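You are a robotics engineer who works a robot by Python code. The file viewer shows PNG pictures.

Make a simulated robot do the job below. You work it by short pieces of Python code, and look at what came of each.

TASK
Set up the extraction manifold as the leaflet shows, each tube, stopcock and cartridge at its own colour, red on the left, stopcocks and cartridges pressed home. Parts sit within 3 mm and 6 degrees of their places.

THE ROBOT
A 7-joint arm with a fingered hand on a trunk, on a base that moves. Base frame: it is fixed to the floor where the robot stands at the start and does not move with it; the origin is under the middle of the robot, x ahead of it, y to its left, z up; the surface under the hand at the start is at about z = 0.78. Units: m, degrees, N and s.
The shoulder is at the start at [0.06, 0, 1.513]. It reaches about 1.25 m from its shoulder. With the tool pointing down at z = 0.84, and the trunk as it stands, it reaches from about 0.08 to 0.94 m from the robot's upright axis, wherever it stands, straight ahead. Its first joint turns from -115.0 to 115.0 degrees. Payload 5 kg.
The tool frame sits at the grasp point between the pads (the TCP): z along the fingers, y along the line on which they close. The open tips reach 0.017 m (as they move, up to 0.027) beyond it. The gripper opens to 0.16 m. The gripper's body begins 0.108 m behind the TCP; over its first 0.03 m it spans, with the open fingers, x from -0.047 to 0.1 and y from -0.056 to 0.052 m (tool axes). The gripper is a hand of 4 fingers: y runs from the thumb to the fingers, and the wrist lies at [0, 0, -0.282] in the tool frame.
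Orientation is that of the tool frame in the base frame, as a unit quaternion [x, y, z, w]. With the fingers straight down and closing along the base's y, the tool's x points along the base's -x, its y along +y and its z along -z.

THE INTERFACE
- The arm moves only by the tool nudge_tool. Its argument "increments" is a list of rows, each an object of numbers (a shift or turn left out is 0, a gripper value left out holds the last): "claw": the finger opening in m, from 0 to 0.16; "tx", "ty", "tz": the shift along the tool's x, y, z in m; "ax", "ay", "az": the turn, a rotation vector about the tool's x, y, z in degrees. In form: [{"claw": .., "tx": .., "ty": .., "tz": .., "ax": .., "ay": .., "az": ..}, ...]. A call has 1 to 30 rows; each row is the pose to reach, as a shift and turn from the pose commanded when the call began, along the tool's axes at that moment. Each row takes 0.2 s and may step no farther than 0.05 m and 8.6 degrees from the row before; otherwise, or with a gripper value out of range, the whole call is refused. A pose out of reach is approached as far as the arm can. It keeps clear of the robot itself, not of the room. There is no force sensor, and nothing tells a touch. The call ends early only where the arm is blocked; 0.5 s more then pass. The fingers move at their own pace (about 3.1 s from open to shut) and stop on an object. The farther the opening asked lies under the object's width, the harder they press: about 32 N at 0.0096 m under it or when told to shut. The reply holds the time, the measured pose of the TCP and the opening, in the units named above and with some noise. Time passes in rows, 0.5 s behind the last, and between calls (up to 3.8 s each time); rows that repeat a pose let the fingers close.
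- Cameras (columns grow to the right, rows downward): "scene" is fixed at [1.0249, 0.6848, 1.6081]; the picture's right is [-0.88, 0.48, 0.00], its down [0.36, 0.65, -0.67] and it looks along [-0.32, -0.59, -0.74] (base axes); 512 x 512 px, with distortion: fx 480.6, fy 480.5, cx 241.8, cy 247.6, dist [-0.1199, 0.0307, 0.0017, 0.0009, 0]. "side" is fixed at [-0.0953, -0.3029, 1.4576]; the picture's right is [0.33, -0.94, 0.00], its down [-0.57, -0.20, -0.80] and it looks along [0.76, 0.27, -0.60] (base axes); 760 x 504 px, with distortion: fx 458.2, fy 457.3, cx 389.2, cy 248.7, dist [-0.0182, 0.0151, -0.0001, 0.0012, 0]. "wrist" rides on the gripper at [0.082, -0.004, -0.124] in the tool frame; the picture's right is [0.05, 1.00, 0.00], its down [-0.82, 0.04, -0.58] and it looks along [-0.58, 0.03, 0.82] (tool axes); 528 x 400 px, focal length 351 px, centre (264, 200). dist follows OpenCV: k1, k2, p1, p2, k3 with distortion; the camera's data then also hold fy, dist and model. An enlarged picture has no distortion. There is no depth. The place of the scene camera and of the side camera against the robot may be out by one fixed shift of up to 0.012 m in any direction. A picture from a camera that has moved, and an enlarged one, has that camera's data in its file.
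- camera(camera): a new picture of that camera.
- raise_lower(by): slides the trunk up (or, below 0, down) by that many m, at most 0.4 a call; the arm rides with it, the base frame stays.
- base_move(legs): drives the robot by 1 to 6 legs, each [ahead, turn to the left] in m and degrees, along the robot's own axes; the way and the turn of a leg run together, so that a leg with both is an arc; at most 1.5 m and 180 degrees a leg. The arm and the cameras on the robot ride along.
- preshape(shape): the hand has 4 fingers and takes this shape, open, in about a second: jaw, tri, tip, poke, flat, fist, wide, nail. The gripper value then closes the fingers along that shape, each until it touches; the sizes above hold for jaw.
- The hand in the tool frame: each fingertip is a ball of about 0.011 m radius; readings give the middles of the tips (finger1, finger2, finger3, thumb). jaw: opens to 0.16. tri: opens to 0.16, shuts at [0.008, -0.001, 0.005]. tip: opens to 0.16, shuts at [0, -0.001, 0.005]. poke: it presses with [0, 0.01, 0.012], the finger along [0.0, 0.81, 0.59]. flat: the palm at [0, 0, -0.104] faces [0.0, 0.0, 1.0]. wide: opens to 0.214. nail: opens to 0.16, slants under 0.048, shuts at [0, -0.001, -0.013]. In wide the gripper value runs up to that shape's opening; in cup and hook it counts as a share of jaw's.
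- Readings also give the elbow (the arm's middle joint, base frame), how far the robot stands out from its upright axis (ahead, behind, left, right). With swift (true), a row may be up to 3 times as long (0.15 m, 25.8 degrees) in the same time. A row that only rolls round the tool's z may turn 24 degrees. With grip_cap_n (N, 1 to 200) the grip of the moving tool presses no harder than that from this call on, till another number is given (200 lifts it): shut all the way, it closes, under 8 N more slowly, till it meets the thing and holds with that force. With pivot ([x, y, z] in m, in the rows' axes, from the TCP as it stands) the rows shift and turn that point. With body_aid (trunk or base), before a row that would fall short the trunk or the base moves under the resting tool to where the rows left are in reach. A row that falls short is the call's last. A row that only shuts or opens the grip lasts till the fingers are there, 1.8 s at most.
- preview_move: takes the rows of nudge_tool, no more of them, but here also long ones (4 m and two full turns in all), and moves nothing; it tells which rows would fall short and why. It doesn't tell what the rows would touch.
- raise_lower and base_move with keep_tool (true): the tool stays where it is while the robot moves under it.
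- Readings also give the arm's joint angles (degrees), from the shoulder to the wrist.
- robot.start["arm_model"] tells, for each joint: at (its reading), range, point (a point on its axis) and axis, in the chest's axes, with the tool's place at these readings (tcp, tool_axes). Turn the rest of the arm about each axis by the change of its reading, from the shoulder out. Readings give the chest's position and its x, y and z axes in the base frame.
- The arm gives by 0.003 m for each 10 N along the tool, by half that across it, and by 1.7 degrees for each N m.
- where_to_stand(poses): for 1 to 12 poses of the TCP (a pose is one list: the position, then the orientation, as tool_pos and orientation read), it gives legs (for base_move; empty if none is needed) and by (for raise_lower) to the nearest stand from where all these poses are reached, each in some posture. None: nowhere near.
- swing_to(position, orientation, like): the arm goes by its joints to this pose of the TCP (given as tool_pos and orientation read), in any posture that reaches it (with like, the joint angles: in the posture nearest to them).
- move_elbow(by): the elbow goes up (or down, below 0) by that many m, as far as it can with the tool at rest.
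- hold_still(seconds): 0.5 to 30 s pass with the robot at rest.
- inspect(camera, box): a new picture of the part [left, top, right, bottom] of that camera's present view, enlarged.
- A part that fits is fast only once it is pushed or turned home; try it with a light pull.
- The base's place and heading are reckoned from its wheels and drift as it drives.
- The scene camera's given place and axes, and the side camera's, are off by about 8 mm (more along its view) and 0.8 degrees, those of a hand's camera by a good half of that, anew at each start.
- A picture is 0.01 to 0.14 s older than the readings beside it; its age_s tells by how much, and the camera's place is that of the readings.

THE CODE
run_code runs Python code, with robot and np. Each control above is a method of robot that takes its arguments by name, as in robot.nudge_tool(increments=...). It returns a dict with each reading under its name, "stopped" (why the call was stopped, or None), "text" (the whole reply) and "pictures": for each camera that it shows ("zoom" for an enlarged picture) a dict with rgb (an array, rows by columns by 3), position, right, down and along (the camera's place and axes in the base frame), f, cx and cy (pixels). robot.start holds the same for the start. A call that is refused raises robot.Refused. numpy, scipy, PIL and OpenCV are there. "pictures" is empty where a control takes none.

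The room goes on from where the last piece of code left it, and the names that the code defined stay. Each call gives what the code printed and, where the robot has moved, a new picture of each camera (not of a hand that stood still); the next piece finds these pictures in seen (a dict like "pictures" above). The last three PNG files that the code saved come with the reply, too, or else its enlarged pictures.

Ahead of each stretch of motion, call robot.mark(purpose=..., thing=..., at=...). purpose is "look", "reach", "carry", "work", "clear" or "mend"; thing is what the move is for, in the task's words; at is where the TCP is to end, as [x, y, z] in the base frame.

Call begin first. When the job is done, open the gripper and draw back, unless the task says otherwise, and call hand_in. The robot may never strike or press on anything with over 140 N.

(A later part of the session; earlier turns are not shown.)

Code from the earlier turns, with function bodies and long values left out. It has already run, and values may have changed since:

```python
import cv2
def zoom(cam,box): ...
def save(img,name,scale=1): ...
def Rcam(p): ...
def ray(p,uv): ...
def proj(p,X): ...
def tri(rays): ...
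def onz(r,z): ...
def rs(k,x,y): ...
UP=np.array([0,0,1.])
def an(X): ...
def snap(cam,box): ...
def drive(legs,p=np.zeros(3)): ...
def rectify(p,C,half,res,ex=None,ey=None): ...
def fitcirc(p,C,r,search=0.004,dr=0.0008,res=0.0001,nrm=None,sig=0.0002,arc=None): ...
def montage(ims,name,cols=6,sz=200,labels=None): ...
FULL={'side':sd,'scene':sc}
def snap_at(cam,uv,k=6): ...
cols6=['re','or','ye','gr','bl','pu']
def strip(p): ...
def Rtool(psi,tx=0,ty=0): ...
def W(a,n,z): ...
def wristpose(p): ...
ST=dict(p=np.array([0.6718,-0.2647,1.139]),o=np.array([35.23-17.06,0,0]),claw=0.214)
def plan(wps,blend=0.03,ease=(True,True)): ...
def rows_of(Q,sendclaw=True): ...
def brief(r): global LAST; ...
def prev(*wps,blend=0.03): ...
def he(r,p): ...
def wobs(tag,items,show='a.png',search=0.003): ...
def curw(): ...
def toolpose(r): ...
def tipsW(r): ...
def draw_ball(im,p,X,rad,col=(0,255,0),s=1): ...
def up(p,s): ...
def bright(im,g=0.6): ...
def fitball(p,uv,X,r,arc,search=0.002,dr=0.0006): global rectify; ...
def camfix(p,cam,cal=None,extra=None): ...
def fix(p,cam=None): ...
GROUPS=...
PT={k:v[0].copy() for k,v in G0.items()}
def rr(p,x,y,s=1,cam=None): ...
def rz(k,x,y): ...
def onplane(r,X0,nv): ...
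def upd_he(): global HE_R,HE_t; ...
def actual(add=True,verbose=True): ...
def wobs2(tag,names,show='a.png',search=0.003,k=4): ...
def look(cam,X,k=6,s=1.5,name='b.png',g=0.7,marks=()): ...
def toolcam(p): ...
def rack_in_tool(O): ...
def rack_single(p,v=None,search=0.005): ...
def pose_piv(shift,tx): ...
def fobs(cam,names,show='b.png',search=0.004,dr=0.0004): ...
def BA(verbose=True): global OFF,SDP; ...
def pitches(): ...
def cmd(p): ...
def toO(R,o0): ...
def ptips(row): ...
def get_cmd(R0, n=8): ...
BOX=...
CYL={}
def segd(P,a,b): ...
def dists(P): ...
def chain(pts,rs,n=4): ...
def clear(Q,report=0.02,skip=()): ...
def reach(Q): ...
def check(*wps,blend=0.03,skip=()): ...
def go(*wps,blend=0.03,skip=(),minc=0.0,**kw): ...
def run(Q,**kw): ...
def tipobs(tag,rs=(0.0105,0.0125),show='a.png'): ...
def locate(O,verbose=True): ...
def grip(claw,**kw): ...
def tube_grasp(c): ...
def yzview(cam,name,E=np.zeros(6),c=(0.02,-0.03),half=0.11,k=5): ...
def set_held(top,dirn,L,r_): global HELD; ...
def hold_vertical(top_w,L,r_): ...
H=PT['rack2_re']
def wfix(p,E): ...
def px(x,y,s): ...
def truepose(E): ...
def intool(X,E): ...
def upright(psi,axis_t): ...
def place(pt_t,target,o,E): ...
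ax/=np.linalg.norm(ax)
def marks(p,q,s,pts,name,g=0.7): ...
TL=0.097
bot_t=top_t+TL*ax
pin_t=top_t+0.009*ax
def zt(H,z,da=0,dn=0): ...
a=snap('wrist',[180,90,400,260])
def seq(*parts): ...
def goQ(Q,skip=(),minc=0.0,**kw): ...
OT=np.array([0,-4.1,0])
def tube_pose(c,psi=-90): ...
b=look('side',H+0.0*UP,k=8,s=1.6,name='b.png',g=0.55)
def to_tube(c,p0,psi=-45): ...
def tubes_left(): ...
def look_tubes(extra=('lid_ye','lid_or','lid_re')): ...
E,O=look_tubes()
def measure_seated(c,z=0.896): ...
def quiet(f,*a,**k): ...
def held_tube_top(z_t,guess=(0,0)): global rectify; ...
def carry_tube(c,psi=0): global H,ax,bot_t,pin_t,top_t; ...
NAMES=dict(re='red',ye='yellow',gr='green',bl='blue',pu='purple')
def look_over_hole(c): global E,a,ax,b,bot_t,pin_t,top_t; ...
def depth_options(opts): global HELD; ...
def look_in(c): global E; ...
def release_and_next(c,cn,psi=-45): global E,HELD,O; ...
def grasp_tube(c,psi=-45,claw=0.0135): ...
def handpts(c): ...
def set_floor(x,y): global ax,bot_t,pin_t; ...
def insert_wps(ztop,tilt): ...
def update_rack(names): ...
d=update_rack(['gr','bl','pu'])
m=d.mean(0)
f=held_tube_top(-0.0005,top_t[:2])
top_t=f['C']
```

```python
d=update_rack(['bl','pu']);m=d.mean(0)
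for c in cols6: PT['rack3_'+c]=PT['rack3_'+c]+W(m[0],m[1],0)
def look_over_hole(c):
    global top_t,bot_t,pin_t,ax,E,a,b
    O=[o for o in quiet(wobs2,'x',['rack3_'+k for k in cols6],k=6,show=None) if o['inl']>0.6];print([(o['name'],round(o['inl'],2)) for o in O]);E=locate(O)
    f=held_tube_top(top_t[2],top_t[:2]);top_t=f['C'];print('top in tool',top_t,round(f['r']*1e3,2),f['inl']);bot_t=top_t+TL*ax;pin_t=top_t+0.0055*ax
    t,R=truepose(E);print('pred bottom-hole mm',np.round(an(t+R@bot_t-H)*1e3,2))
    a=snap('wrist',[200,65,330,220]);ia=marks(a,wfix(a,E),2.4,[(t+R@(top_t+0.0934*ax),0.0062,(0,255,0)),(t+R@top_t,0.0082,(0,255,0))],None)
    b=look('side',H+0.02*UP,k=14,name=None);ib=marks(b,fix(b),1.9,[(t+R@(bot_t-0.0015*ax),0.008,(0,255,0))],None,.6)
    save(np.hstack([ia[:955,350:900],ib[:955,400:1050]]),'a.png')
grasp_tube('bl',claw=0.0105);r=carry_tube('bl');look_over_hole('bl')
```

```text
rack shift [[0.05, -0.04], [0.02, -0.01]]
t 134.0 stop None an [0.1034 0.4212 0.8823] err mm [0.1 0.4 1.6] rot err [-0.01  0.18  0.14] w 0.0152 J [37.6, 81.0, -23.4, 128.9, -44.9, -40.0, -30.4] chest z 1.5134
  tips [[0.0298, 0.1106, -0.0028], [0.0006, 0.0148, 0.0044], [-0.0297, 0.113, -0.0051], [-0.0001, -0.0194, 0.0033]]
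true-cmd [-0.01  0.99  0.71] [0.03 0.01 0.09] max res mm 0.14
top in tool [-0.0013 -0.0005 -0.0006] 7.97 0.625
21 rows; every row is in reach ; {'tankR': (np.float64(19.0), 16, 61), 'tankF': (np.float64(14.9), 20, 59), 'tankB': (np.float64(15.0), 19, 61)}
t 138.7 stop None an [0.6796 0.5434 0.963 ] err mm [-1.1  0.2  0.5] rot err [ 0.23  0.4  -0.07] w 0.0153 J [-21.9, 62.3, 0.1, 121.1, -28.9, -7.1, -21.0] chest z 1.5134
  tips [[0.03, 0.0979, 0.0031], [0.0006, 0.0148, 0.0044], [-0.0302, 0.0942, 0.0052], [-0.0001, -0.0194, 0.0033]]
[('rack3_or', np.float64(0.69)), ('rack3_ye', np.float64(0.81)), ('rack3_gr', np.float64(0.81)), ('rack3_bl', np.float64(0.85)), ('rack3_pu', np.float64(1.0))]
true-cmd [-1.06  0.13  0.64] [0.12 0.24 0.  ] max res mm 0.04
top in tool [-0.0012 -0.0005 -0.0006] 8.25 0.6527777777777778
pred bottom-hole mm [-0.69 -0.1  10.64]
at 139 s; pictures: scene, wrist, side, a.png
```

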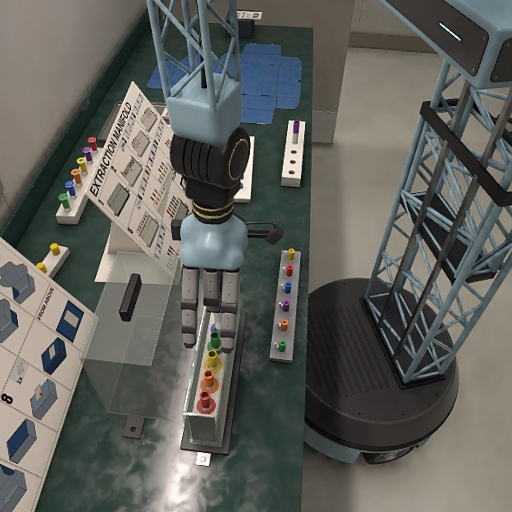

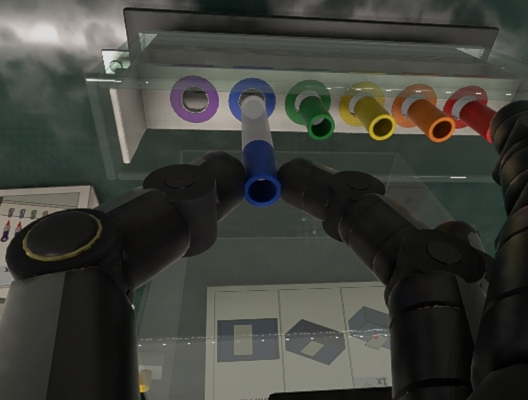

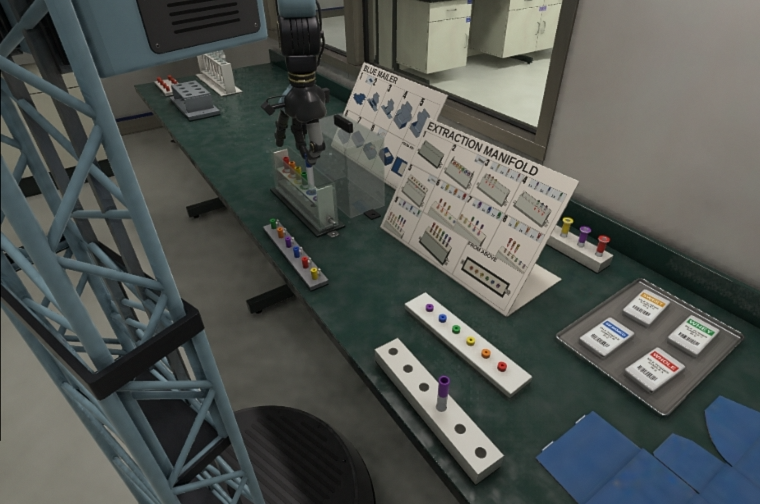

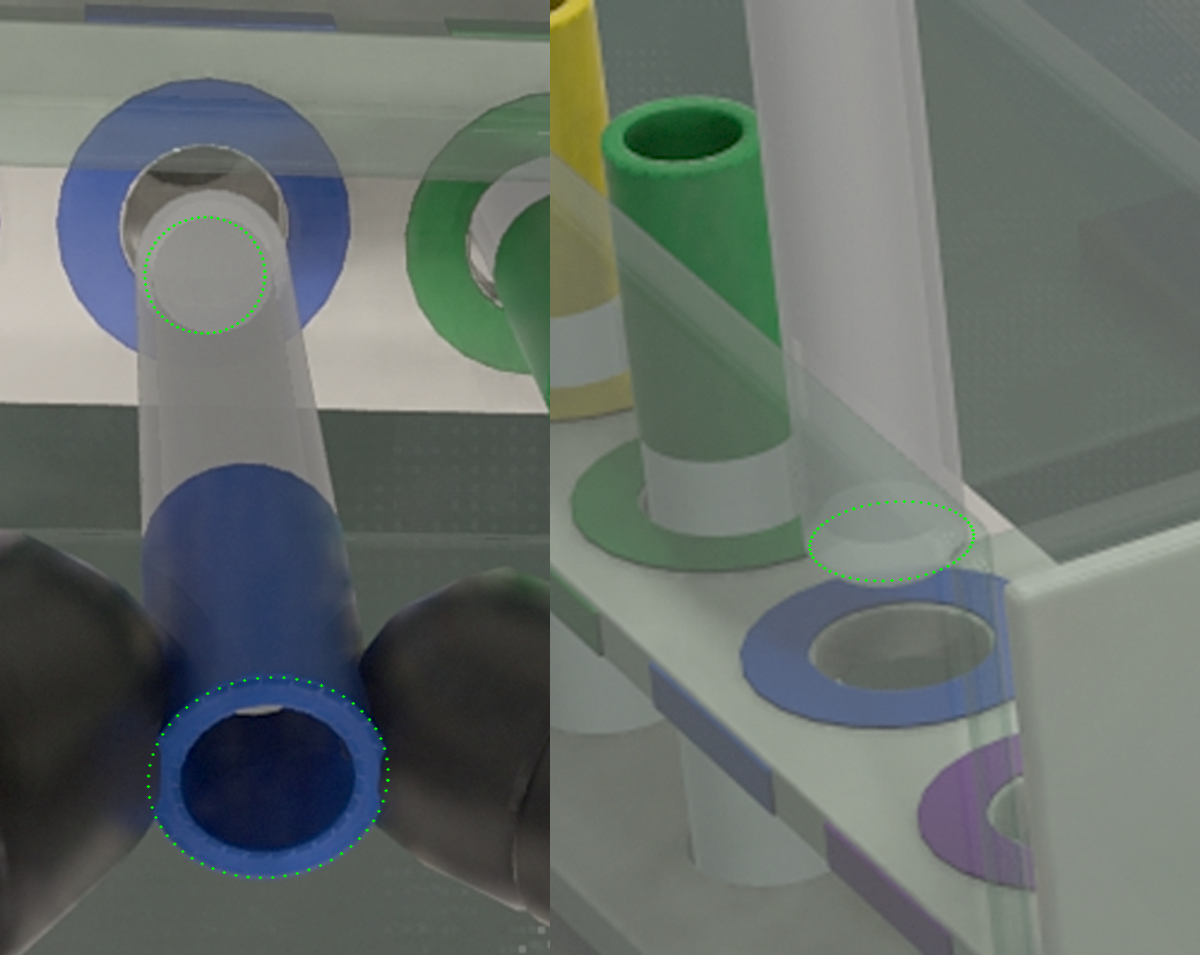

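```python
set_floor(213,273);depth_options([(0.91,-8),(0.91,-9),(0.91,-10),(0.909,-11)])
r=go(*insert_wps(0.91,-10.5),minc=0.0003);look_in('bl')
```

```text
axis [ 0.0032 -0.0622  0.9981]
0.91 -8 {'tankF': (-2.9, 10, 24), 'tankB': (-2.9, 10, 0)}
0.91 -9 {'tankF': (-1.3, 10, 24), 'tankB': (-1.3, 10, 0)}
0.91 -10 {'tankF': (0.3, 10, 24), 'tankB': (0.3, 10, 0)}
0.909 -11 {'tankF': (0.9, 10, 24), 'tankB': (0.9, 10, 0)}
10 rows; every row is in reach ; {'tankR': (np.float64(15.8), 10, 43), 'tankF': (np.float64(0.5), 10, 24), 'tankB': (np.float64(0.5), 10, 0), 'in_gr': (np.float64(5.8), 10, 12)}
t 141.2 stop None an [0.6821 0.5418 0.91  ] err mm [ 0.6 -1.3  1.2] rot err [-0.1   0.24  0.03] w 0.0152 J [-17.5, 69.8, 0.3, 120.1, -31.7, -21.5, -23.5] chest z 1.5126
  tips [[0.03, 0.0979, 0.0031], [-0.0004, 0.0152, 0.0058], [-0.0302, 0.0942, 0.0052], [-0.0001, -0.0194, 0.0033]]
top in tool [-0.0013  0.0006 -0.0005] 7.95 0.4166666666666667
at 141 s; pictures: scene, wrist, side, b.png
```

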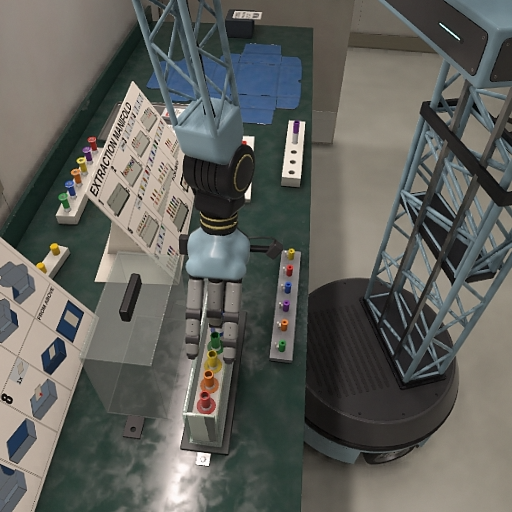

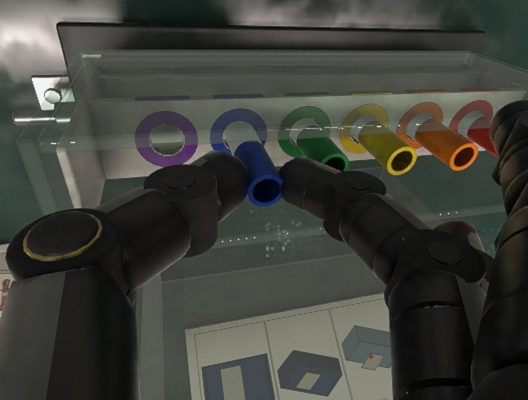

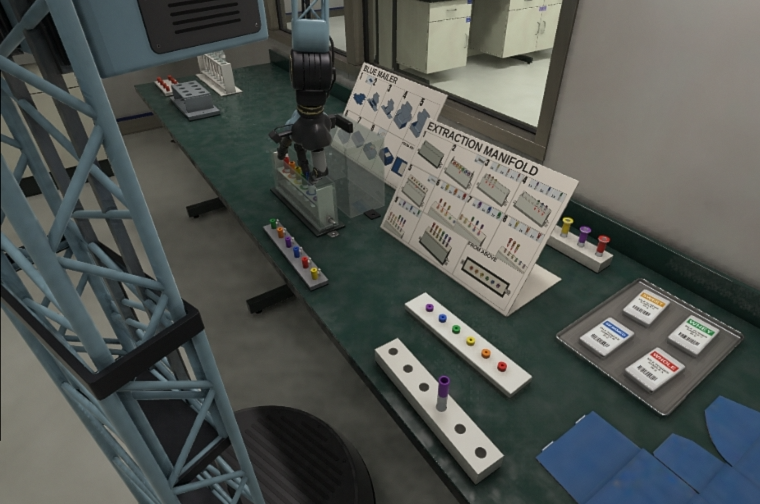

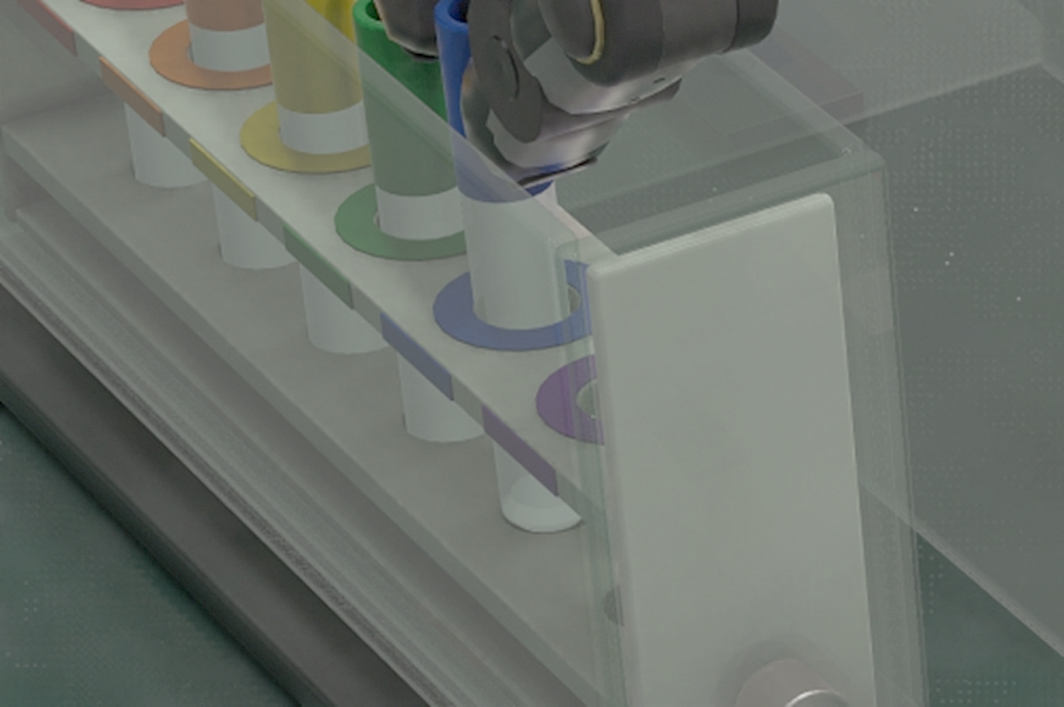

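```python
release_and_next('bl','pu',psi=-110)
```

```text
t 142.6 stop None an [0.6821 0.5432 0.9119] err mm [0.7 0.1 3.1] rot err [-0.1   0.24  0.03] w 0.0203 J [-17.4, 69.8, 0.3, 120.0, -31.8, -21.4, -23.4] chest z 1.5126
  tips [[0.0298, 0.1094, -0.0027], [-0.0009, 0.0202, 0.0057], [-0.0295, 0.1092, -0.0029], [0.0006, -0.0227, 0.0033]]
21 rows; every row is in reach ; {'cover': (np.float64(19.7), 6, 0), 'tankR': (np.float64(17.9), 1, 42), 'tankF': (np.float64(8.3), 1, 39), 'tankB': (np.float64(11.2), 1, 39), 'tube_pu': (np.float64(5.3), 21, 12), 'in_gr': (np.float64(8.3), 1, 12), 'in_bl': (np.float64(2.7), 1, 36)}
t 147.3 stop None an [0.0097 0.4187 0.8832] err mm [-0.3  0.7  1.9] rot err [-0.01  0.04 -0.07] w 0.0288 J [58.8, 74.7, -14.1, 123.7, -36.3, -26.4, 9.9] chest z 1.5104
  tips [[0.0311, 0.1238, -0.015], [0.0007, 0.0248, 0.0056], [-0.03, 0.1238, -0.0139], [0.0005, -0.0268, 0.0037]]
true-cmd [-1.5   1.28  0.93] [-0.01 -0.02 -0.06] max res mm 0.03
scene in_bl [-0.29 -0.4   0.  ] 8.07 0.75
side in_bl [-0.16 -0.46  0.  ] 8.37 0.86
in_bl [0.6794 0.5441 0.8961] off hole mm [-0.2 -0.5 40. ] gap 0.09
at 147 s; pictures: scene, wrist, side, a.png
```

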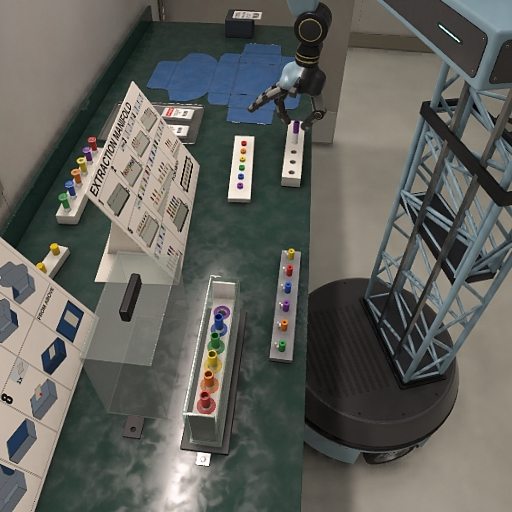

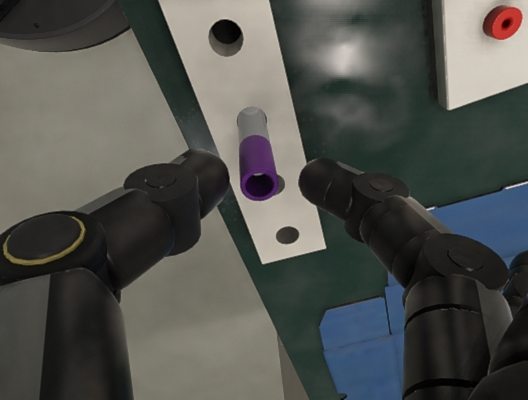

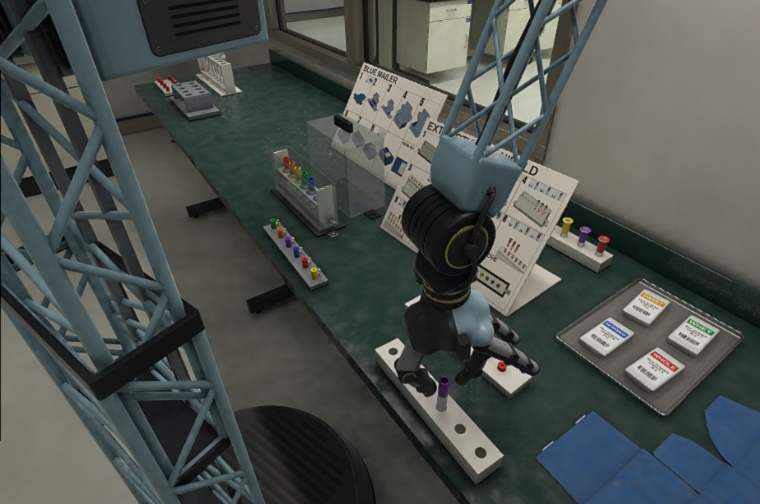

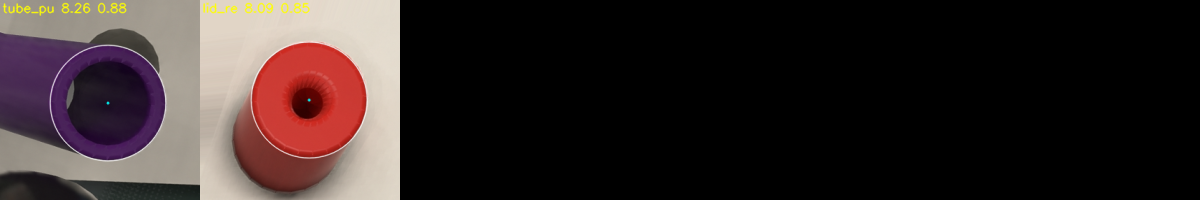

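```python
def carry_tube(c,psi=0):
    global top_t,bot_t,pin_t,ax,H
    CYL.pop('tube_'+c,None)
    zt_=intool(PT['tube_'+c],E)[2];f=held_tube_top(zt_);top_t=f['C'];print('top in tool',top_t,round(f['r']*1e3,2),f['inl'])
    ax=np.array([0,-0.064,0.998]);bot_t=top_t+TL*ax;set_held(top_t,ax,TL,0.008)
    H=PT['rack3_'+c];p0=ST['p'].copy();psi0=ST['o'][0];o=upright(psi,ax);tgt=place(bot_t,H+0.010*UP,o,np.zeros(6))
    robot.mark(purpose='carry',thing=NAMES[c]+' tube',at=zt(H,0.91).tolist())
    wps=[dict(p=p0+0.045*UP,v=0.018,b=0.008),dict(p=p0+W(0.015,0.05,0.07),v=0.035,b=0.03),dict(p=W(0.34,0.565,0.99),o=[(psi0+psi)/2,OT[1],0],b=0.1),dict(p=W(0.54,0.545,1.035),o=o,b=0.05),dict(p=tgt*[1,1,0]+[0,0,1.035],b=0.025),dict(p=tgt,v=0.025)]
    return go(*wps,skip=('table','tubeholder'),minc=0.004)
grasp_tube('pu',psi=-110,claw=0.0105);r=carry_tube('pu',psi=-180);look_over_hole('pu')
```

```text
t 149.7 stop None an [0.0086 0.4163 0.8793] err mm [-2.9 -0.4 -1.1] rot err [-0.19 -0.1  -0.08] w 0.0136 J [58.6, 75.1, -14.3, 123.8, -35.9, -27.0, 9.7] chest z 1.5104
  tips [[0.0302, 0.1006, 0.0021], [-0.0007, 0.0162, 0.0061], [-0.0298, 0.1045, -0.0007], [0.0004, -0.0192, 0.0039]]
top in tool [-0.0016  0.0004 -0.0006] 8.28 0.8333333333333334
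22 rows; every row is in reach ; {'tankR': (np.float64(18.5), 19, 61), 'tankF': (np.float64(14.5), 20, 61), 'tankB': (np.float64(15.5), 20, 61)}
t 154.7 stop None an [0.6426 0.5449 0.9618] err mm [ 0.  -0.7 -0.7] rot err [-0.34 -0.07  0.29] w 0.0138 J [-24.0, 62.5, -1.5, 120.8, 58.4, -2.0, 72.7] chest z 1.5122
  tips [[0.0302, 0.1014, 0.0034], [-0.0002, 0.0147, 0.006], [-0.03, 0.0952, 0.0039], [0.0004, -0.0192, 0.0039]]
[('rack3_ye', np.float64(0.79)), ('rack3_gr', np.float64(0.83)), ('rack3_bl', np.float64(0.82)), ('rack3_pu', np.float64(0.81))]
true-cmd [ 1.07 -0.42 -1.27] [-0.17 -0.04  0.3 ] max res mm 0.08
top in tool [-0.0012  0.0004 -0.0006] 8.31 0.875
pred bottom-hole mm [1.05 0.22 8.72]
at 155 s; pictures: scene, wrist, side, a.png
```

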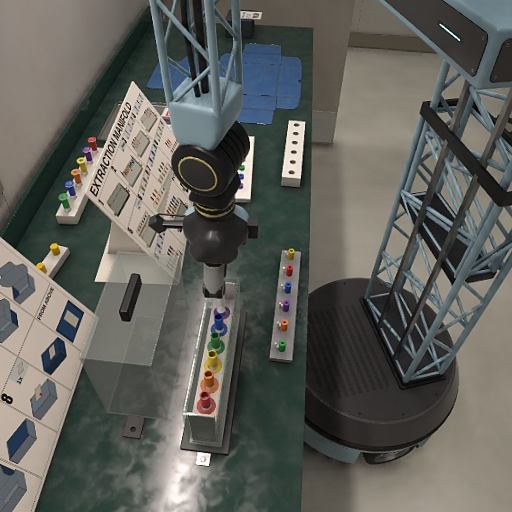

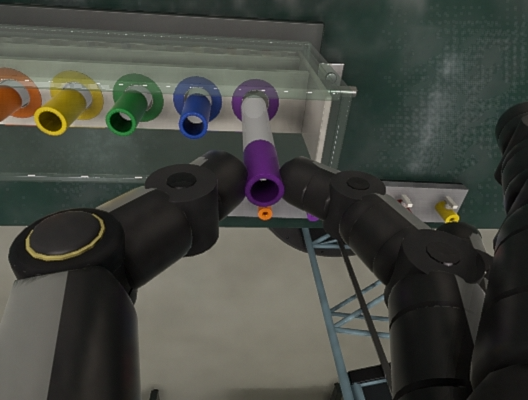

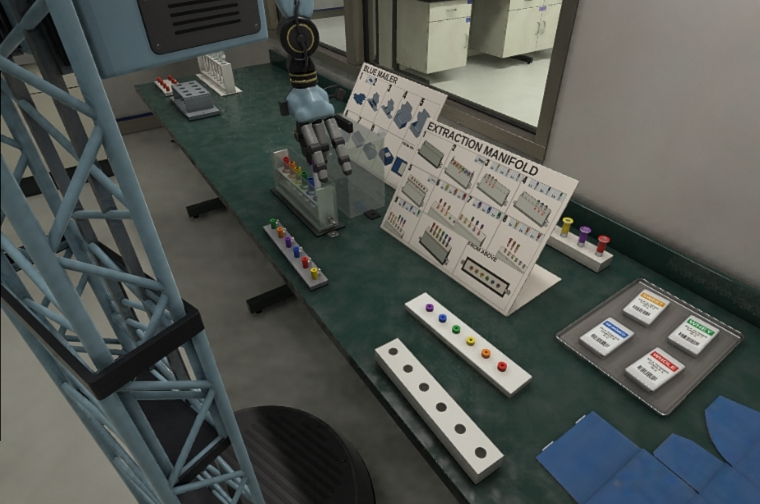

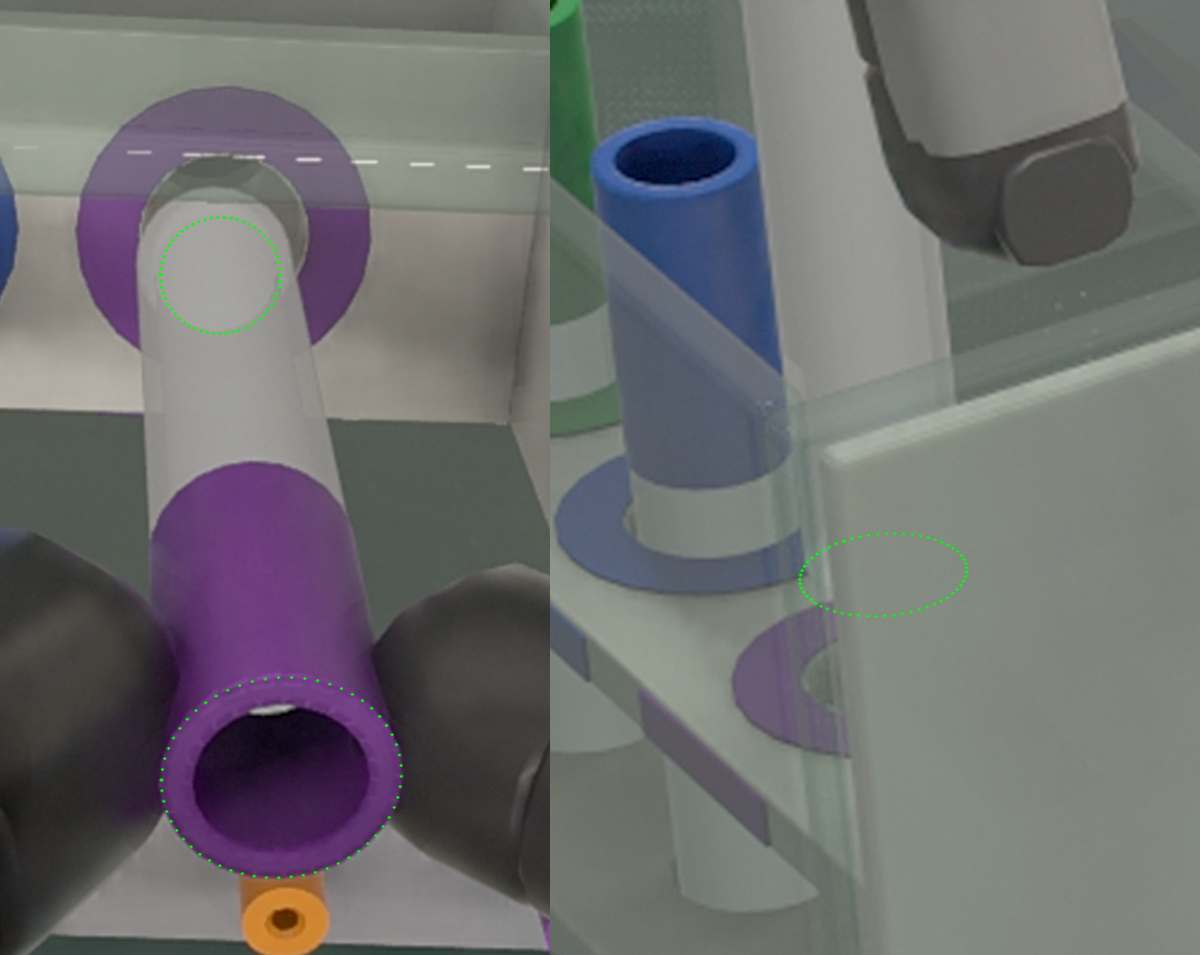

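```python
set_floor(216,271);depth_options([(0.913,0),(0.9125,-2),(0.912,-3),(0.912,-5),(0.911,-5),(0.913,-3)])
```

```text
axis [ 0.0055 -0.0686  0.9976]
0.913 0 {'tankR': (-0.3, 10, 15), 'plateR': (3.1, 10, 13), 'in_bl': (1.8, 10, 36)}
0.9125 -2 {'tankR': (0.4, 10, 15), 'plateR': (3.3, 10, 13), 'in_bl': (0.9, 10, 36)}
0.912 -3 {'tankR': (0.5, 10, 15), 'plateR': (3.2, 10, 13), 'in_bl': (0.2, 10, 36)}
0.912 -5 {'tankR': (1.3, 10, 14), 'plateR': (3.9, 10, 13), 'in_bl': (-0.3, 10, 36)}
0.911 -5 {'tankR': (0.8, 11, 15), 'plateR': (3.2, 11, 13), 'in_bl': (-1.0, 11, 36)}
0.913 -3 {'tankR': (1.1, 10, 14), 'plateR': (4.0, 10, 13), 'in_bl': (1.0, 10, 36)}
at 155 s; pictures: none, as the robot has not moved
```

```python
r=go(*insert_wps(0.9128,-2.5),minc=0.0)
O=[o for o in quiet(wobs2,'x',['rack3_'+k for k in cols6],k=6,show=None) if o['inl']>0.55];print([(o['name'],round(o['inl'],2)) for o in O]);E=locate(O)
f=held_tube_top(top_t[2],top_t[:2]);t,R=truepose(E);print(f['C'],f['inl'],'top-hole',an(t+R@f['C']-H)*1e3)
a=snap('wrist',[170,90,380,250]);save(bright(a['rgb'],.6),'a.png',2)
```

```text
9 rows; every row is in reach ; {'tankR': (np.float64(1.6), 9, 15), 'tankF': (np.float64(11.2), 9, 38), 'tankB': (np.float64(8.9), 9, 38), 'plateR': (np.float64(5.2), 9, 13), 'in_bl': (np.float64(4.6), 9, 36)}
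t 157.2 stop None an [0.642  0.5451 0.914 ] err mm [ 0.7 -0.6  0.5] rot err [-0.12  0.23 -0.11] w 0.0138 J [-28.2, 68.6, -5.1, 115.9, 60.6, 0.4, 73.9] chest z 1.5121
  tips [[0.0302, 0.1014, 0.0034], [-0.0002, 0.0147, 0.006], [-0.03, 0.0952, 0.0039], [0.0004, -0.0192, 0.0039]]
[('rack3_ye', np.float64(0.64)), ('rack3_gr', np.float64(0.79)), ('rack3_bl', np.float64(0.82)), ('rack3_pu', np.float64(0.81))]
true-cmd [ 0.98 -0.15 -0.15] [-0.05  0.1  -0.15] max res mm 0.04
[-0.0011  0.0005 -0.0005] 0.9583333333333334 top-hole [-0.346   0.3524 57.8759]
at 157 s; pictures: scene, wrist, side, a.png
```

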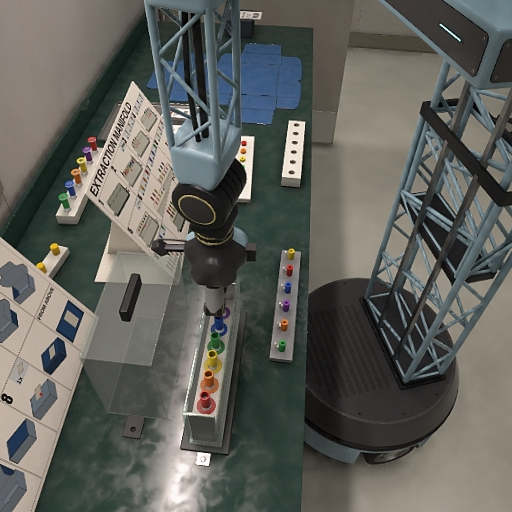

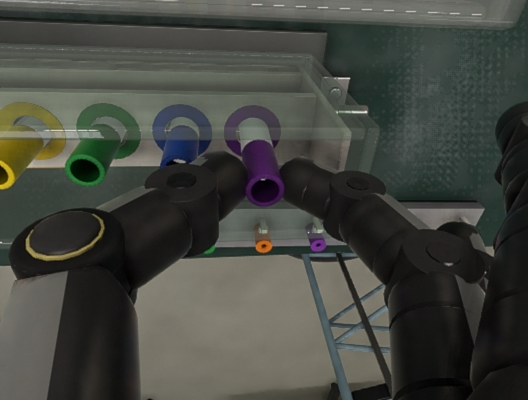

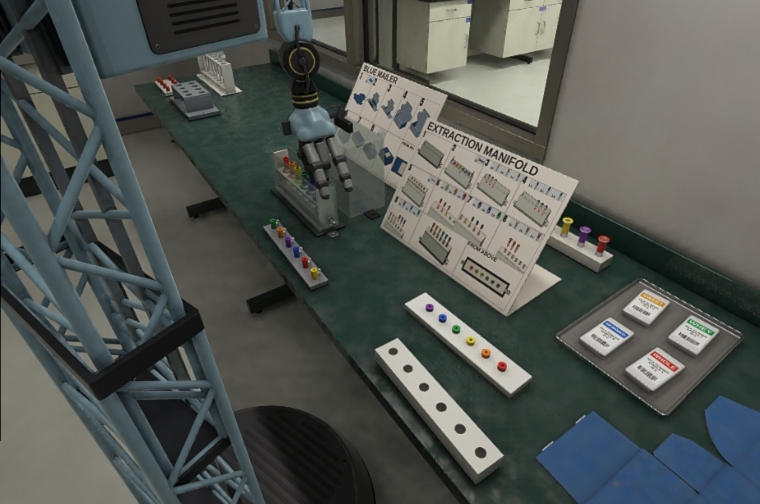

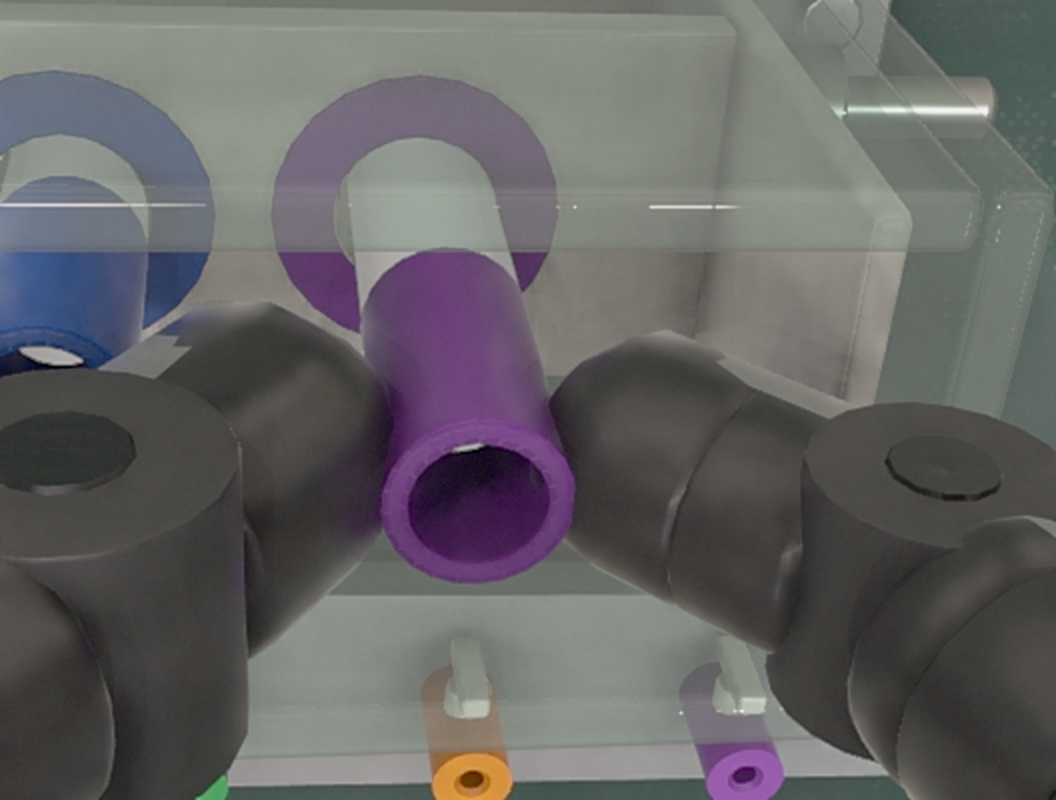

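```python
release_and_next('pu',None)
p0=ST['p'].copy()
r=go(dict(p=p0+0.04*UP,v=0.03,b=0.02),dict(p=W(0.56,0.53,0.975),o=[-185,0,0],claw=0.05),minc=0.0)
O=[o for o in quiet(wobs2,'x',['rack3_pu','rack3_bl','rack3_gr','sc_ye','sc_re','sc_bl','sc_pu','sc_or','sc_gr'],k=6,show='a.png') if o['inl']>0.7];print([(o['name'],round(o['inl'],2)) for o in O]);E=locate(O)
for c in cols6: quiet(lambda:0);X=quiet(measure_seated,c);print(c,an(X),np.round(an(X-PT['rack3_'+c])*1e3,1))
```

```text
t 158.7 stop None an [0.642  0.5447 0.9141] err mm [ 0.7 -1.   0.6] rot err [-0.08 -0.02 -0.11] w 0.0214 J [-28.3, 68.6, -5.2, 115.9, 60.6, 0.4, 73.9] chest z 1.5121
  tips [[0.0306, 0.1157, -0.0073], [-0.0005, 0.0195, 0.0061], [-0.0296, 0.1193, -0.0095], [-0.0004, -0.0233, 0.004]]
5 rows; every row is in reach ; {'tankR': (np.float64(2.9), 1, 14), 'tankF': (np.float64(11.5), 1, 37), 'tankB': (np.float64(9.2), 1, 37), 'plateR': (np.float64(5.9), 1, 12), 'in_bl': (np.float64(5.6), 1, 36), 'in_pu': (np.float64(8.5), 1, 36)}
t 160.7 stop None an [0.5609 0.5294 0.9756] err mm [ 0.9 -0.6  0.6] rot err [ 0.11 -0.03 -0.26] w 0.0497 J [-2.1, 61.8, 10.5, 130.5, 38.6, -15.0, 82.9] chest z 1.5126
  tips [[0.0302, 0.1223, -0.0124], [-0.0002, 0.035, 0.0064], [-0.03, 0.1241, -0.0144], [0.0002, -0.0365, 0.0039]]
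[('rack3_pu', np.float64(0.79)), ('rack3_bl', np.float64(0.75)), ('sc_bl', np.float64(0.92)), ('sc_pu', np.float64(0.92))]
true-cmd [ 0.72 -0.25  0.43] [ 0.02  0.01 -0.09] max res mm 0.09
re [0.832 0.546 0.896] [-0.2 -0.  40. ]
or [0.7942 0.5456 0.896 ] [ 0.  -0.1 40. ]
ye [0.7564 0.5447 0.8959] [ 0.1 -0.6 39.9]
gr [0.7189 0.5451 0.8961] [ 0.7  0.3 40.1]
bl [0.6794 0.5441 0.8961] [-0.9 -0.4 40. ]
pu [0.6427 0.5441 0.896 ] [ 0.5  0.1 39.9]
at 161 s; pictures: scene, wrist, side, a.png
```

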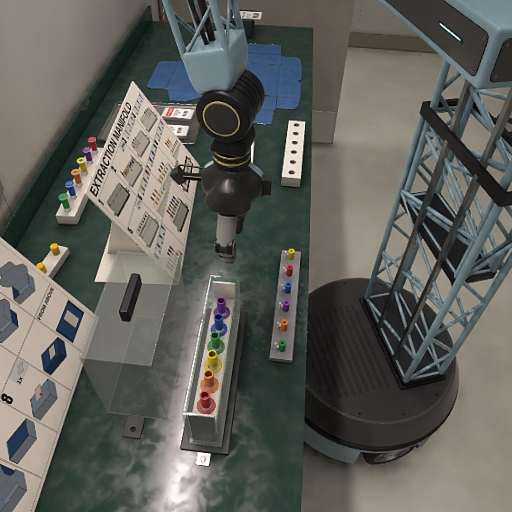

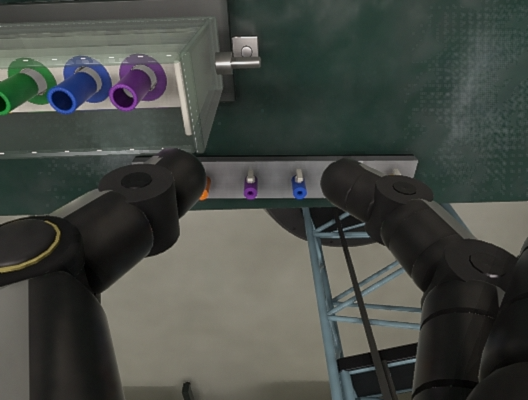

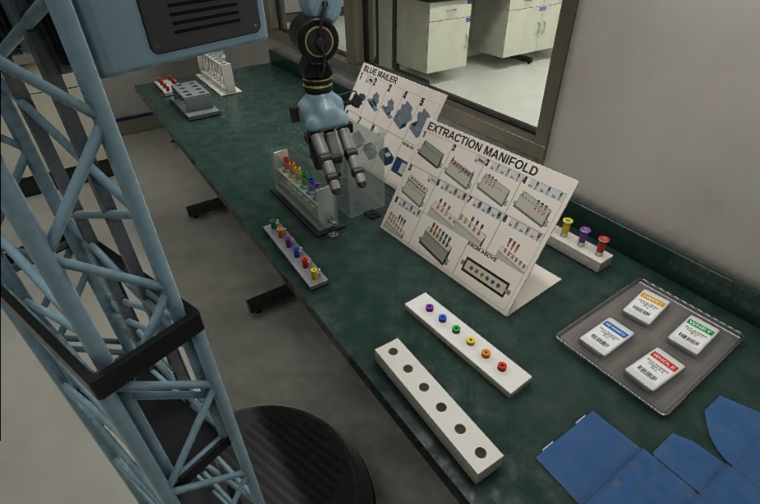

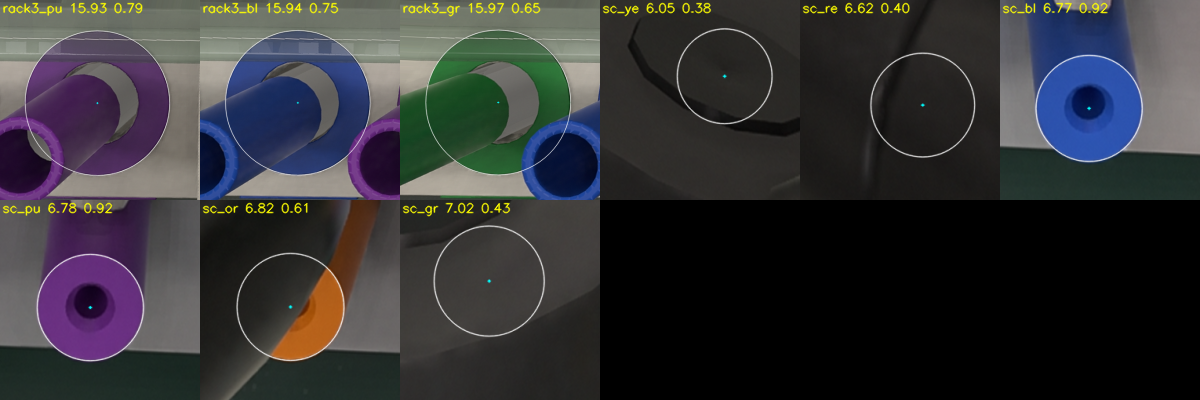

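```python
def ortho(q,C,half=0.035,px_=600,g=0.7,step=0.005):
    res=2*half/px_;im,ok,_,_=rectify(q,C,half,res);im=bright(im,g)[:px_,:px_].copy();c=an(C)
    for v in np.arange(np.ceil((c[0]-half)/step)*step,c[0]+half,step):
        u=int(round((c[0]+half-v)/res));cv2.line(im,(u,0),(u,10),(255,255,0),1);cv2.line(im,(u,px_-10),(u,px_),(255,255,0),1)
        if round(v*1000)%10==0: cv2.putText(im,'%d'%round(v*1e3),(u-12,22),0,0.4,(255,255,0))
        for w_ in np.arange(np.ceil((c[1]-half)/step)*step,c[1]+half,step):
            cv2.circle(im,(u,int(round((c[1]+half-w_)/res))),1,(255,0,255),-1)
    for v in np.arange(np.ceil((c[1]-half)/step)*step,c[1]+half,step):
        u=int(round((c[1]+half-v)/res));cv2.line(im,(0,u),(10,u),(255,255,0),1)
        if round(v*1000)%10==0: cv2.putText(im,'%d'%round(v*1e3),(12,u+4),0,0.4,(255,255,0))
    return im
def fsnap(cam,X,k=6): return fix(snap_at(cam,proj(fix(FULL[cam],cam),X)[0],k=k))
def wsnap(X,k=2.5): return wfix(snap_at('wrist',proj(wfix(curw(),E),X)[0],k=k),E)
zr=0.9135;CR=W(0.61,0.545,zr);CL=W(0.865,0.545,zr)
save(np.vstack([np.hstack([ortho(fsnap('scene',CL),CL),ortho(fsnap('scene',CR),CR)]),np.hstack([ortho(fsnap('side',CL),CL),ortho(wsnap(CR),CR)])]),'a.png')
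```

```text
at 161 s; pictures: a.png
```

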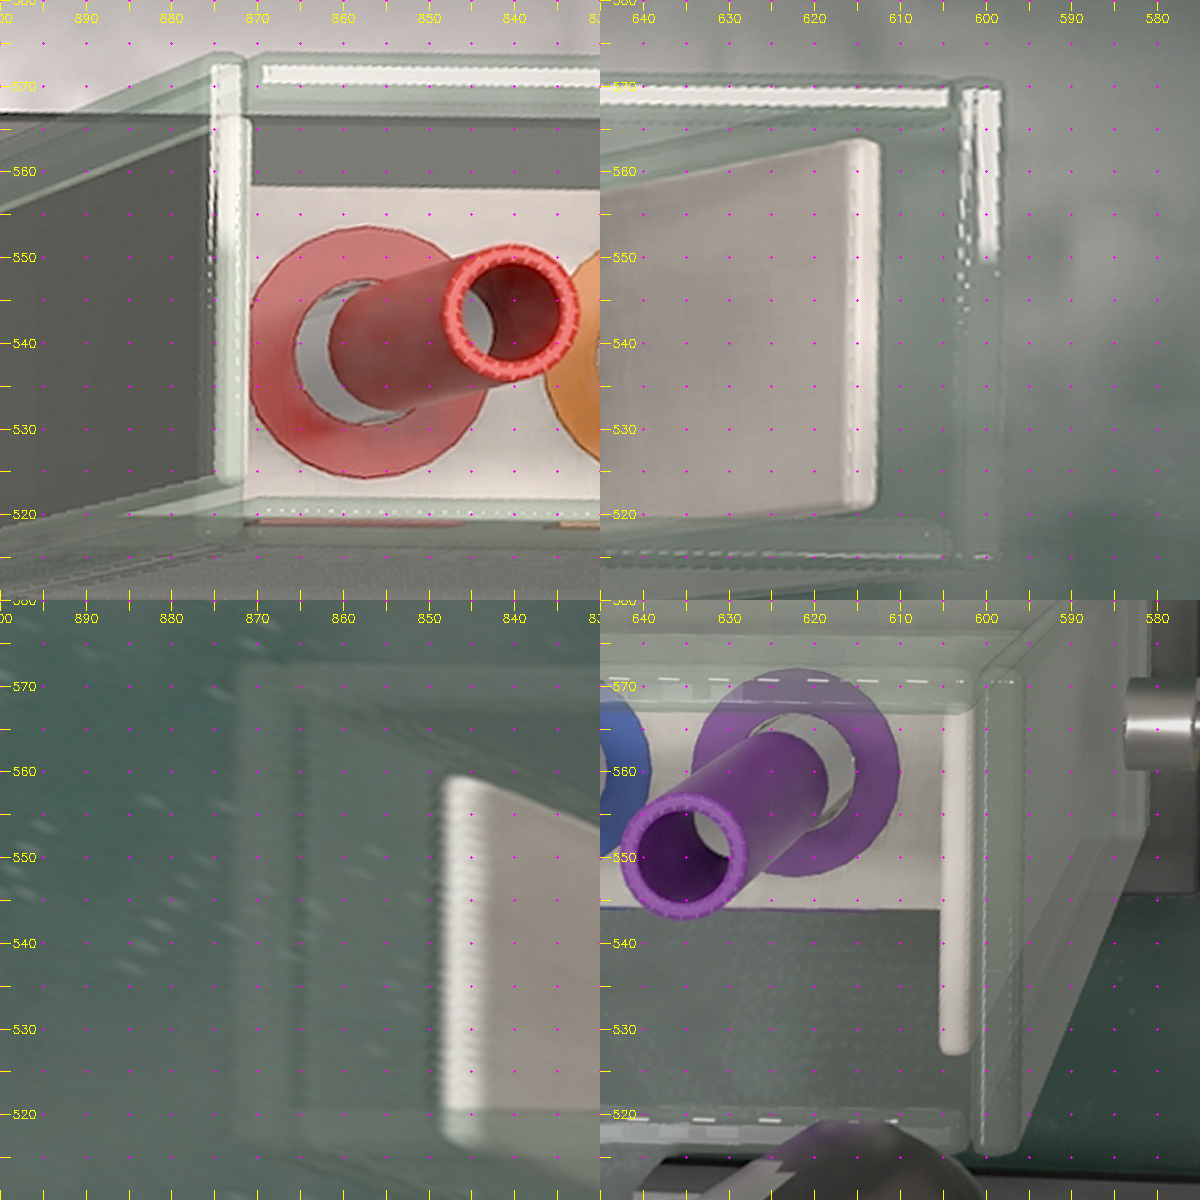

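```python
TC=W(0.736,0.5444,0.912);TYAW=-0.67
for k in ['tankL','tankR','tankF','tankB','plateL','plateR']: BOX.pop(k)
for c in cols6: CYL.pop('in_'+c,None)
BOX['tank']=([0.5965,0.514,0.78],[0.8755,0.575,0.9125])
LC=(PT['lid_re']+PT['lid_pu'])/2;dl=an(PT['lid_pu']-PT['lid_re']);LYAW=np.degrees(np.arctan2(-dl[1],dl[0]));print(an(LC),LYAW)
robot.mark(purpose='reach',thing='lid',at=zt(LC,0.801).tolist())
r=robot.preshape(shape='jaw');SHAPE='jaw';ST['claw']=0.16;brief(r)
ol=np.array([-270+LYAW,-2.0,0])
wps=[dict(p=W(0.33,0.56,0.93),o=[-228,-1,0],claw=0.115,b=0.08),dict(p=zt(LC,0.875),o=ol,claw=0.08,b=0.025),dict(p=zt(LC,0.83),claw=0.075,v=0.025)]
r=go(*wps,minc=0.008)
```

```text
[0.11   0.5596 0.8078] 2.6694754780350958
t 161.6 stop None an [0.5615 0.5293 0.9754] err mm [ 1.5 -0.7  0.4] rot err [ 0.11 -0.03 -0.26] w 0.1594 J [-2.2, 61.8, 10.5, 130.4, 38.7, -14.9, 82.8] chest z 1.5126
  tips [[0.0298, 0.0911, 0.0064], [0.0, 0.0868, 0.0064], [-0.0306, 0.0914, 0.0063], [0.0002, -0.0887, 0.006]]
13 rows; every row is in reach ; {'lid': (np.float64(15.2), 13, 36)}
t 164.8 stop None an [0.1088 0.5587 0.8318] err mm [-1.2 -0.9  1.8] rot err [ 0.1  -0.03 -0.05] w 0.0769 J [55.8, 78.6, 5.7, 112.0, 38.0, -11.3, 103.5] chest z 1.515
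  tips [[0.0308, 0.0491, 0.0058], [0.0001, 0.0485, 0.0056], [-0.03, 0.0485, 0.0072], [0.0002, -0.0512, 0.0046]]
at 165 s; pictures: scene, wrist, side
```

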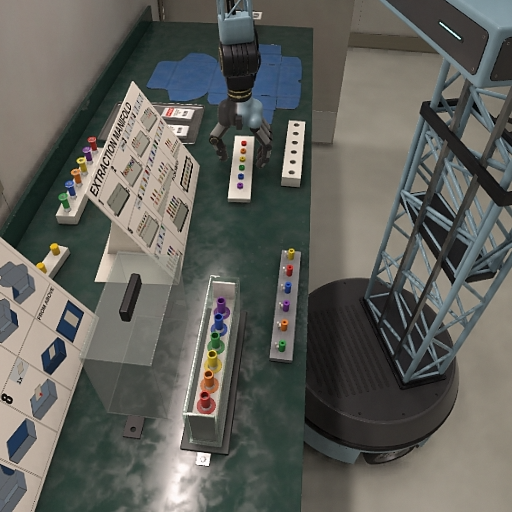

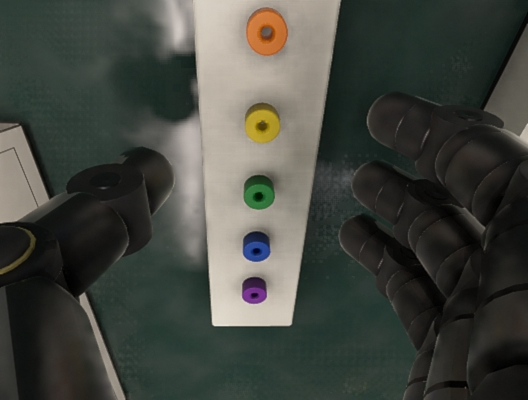

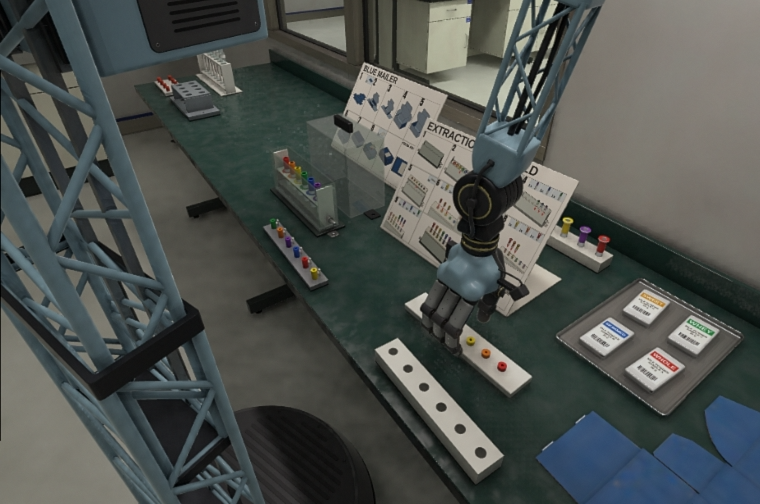

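```python
O=[o for o in wobs2('w20',GROUPS['lid'],k=6,show=None) if o['inl']>0.7];E=locate(O)
zl=0.7998;C1=zt(PT['lid_pu'],zl,0.03);C2=zt(PT['lid_re'],zl,-0.03)
save(np.vstack([np.hstack([ortho(fsnap('scene',C1),C1),ortho(fsnap('scene',C2),C2)]),np.hstack([ortho(wsnap(C1,4),C1),ortho(fsnap('side',C2),C2)])]),'a.png')
yzview('scene','b.png',E,c=(0,-0.02),half=0.1)
c=look('scene',C1+W(0.01,0,-0.008),k=14,s=1.6,name='c.png',marks=[W(0.25,n_,z_) for n_ in(0.525,0.582) for z_ in(0.7998,0.79,0.782)])
```

```text
lid_or [ 0.16 -1.11  0.  ] 7.91 1.0
lid_ye [-0.06 -1.05  0.  ] 7.95 1.0
lid_gr [-0.3  -1.04  0.  ] 8.04 0.97
lid_bl [-0.25 -1.06  0.  ] 7.88 0.68
lid_pu [-0.51 -1.01  0.  ] 7.88 0.85
true-cmd [-1.27 -0.53 -0.  ] [0.08 0.01 0.  ] max res mm 0.07
at 165 s; pictures: a.png, b.png, c.png
```

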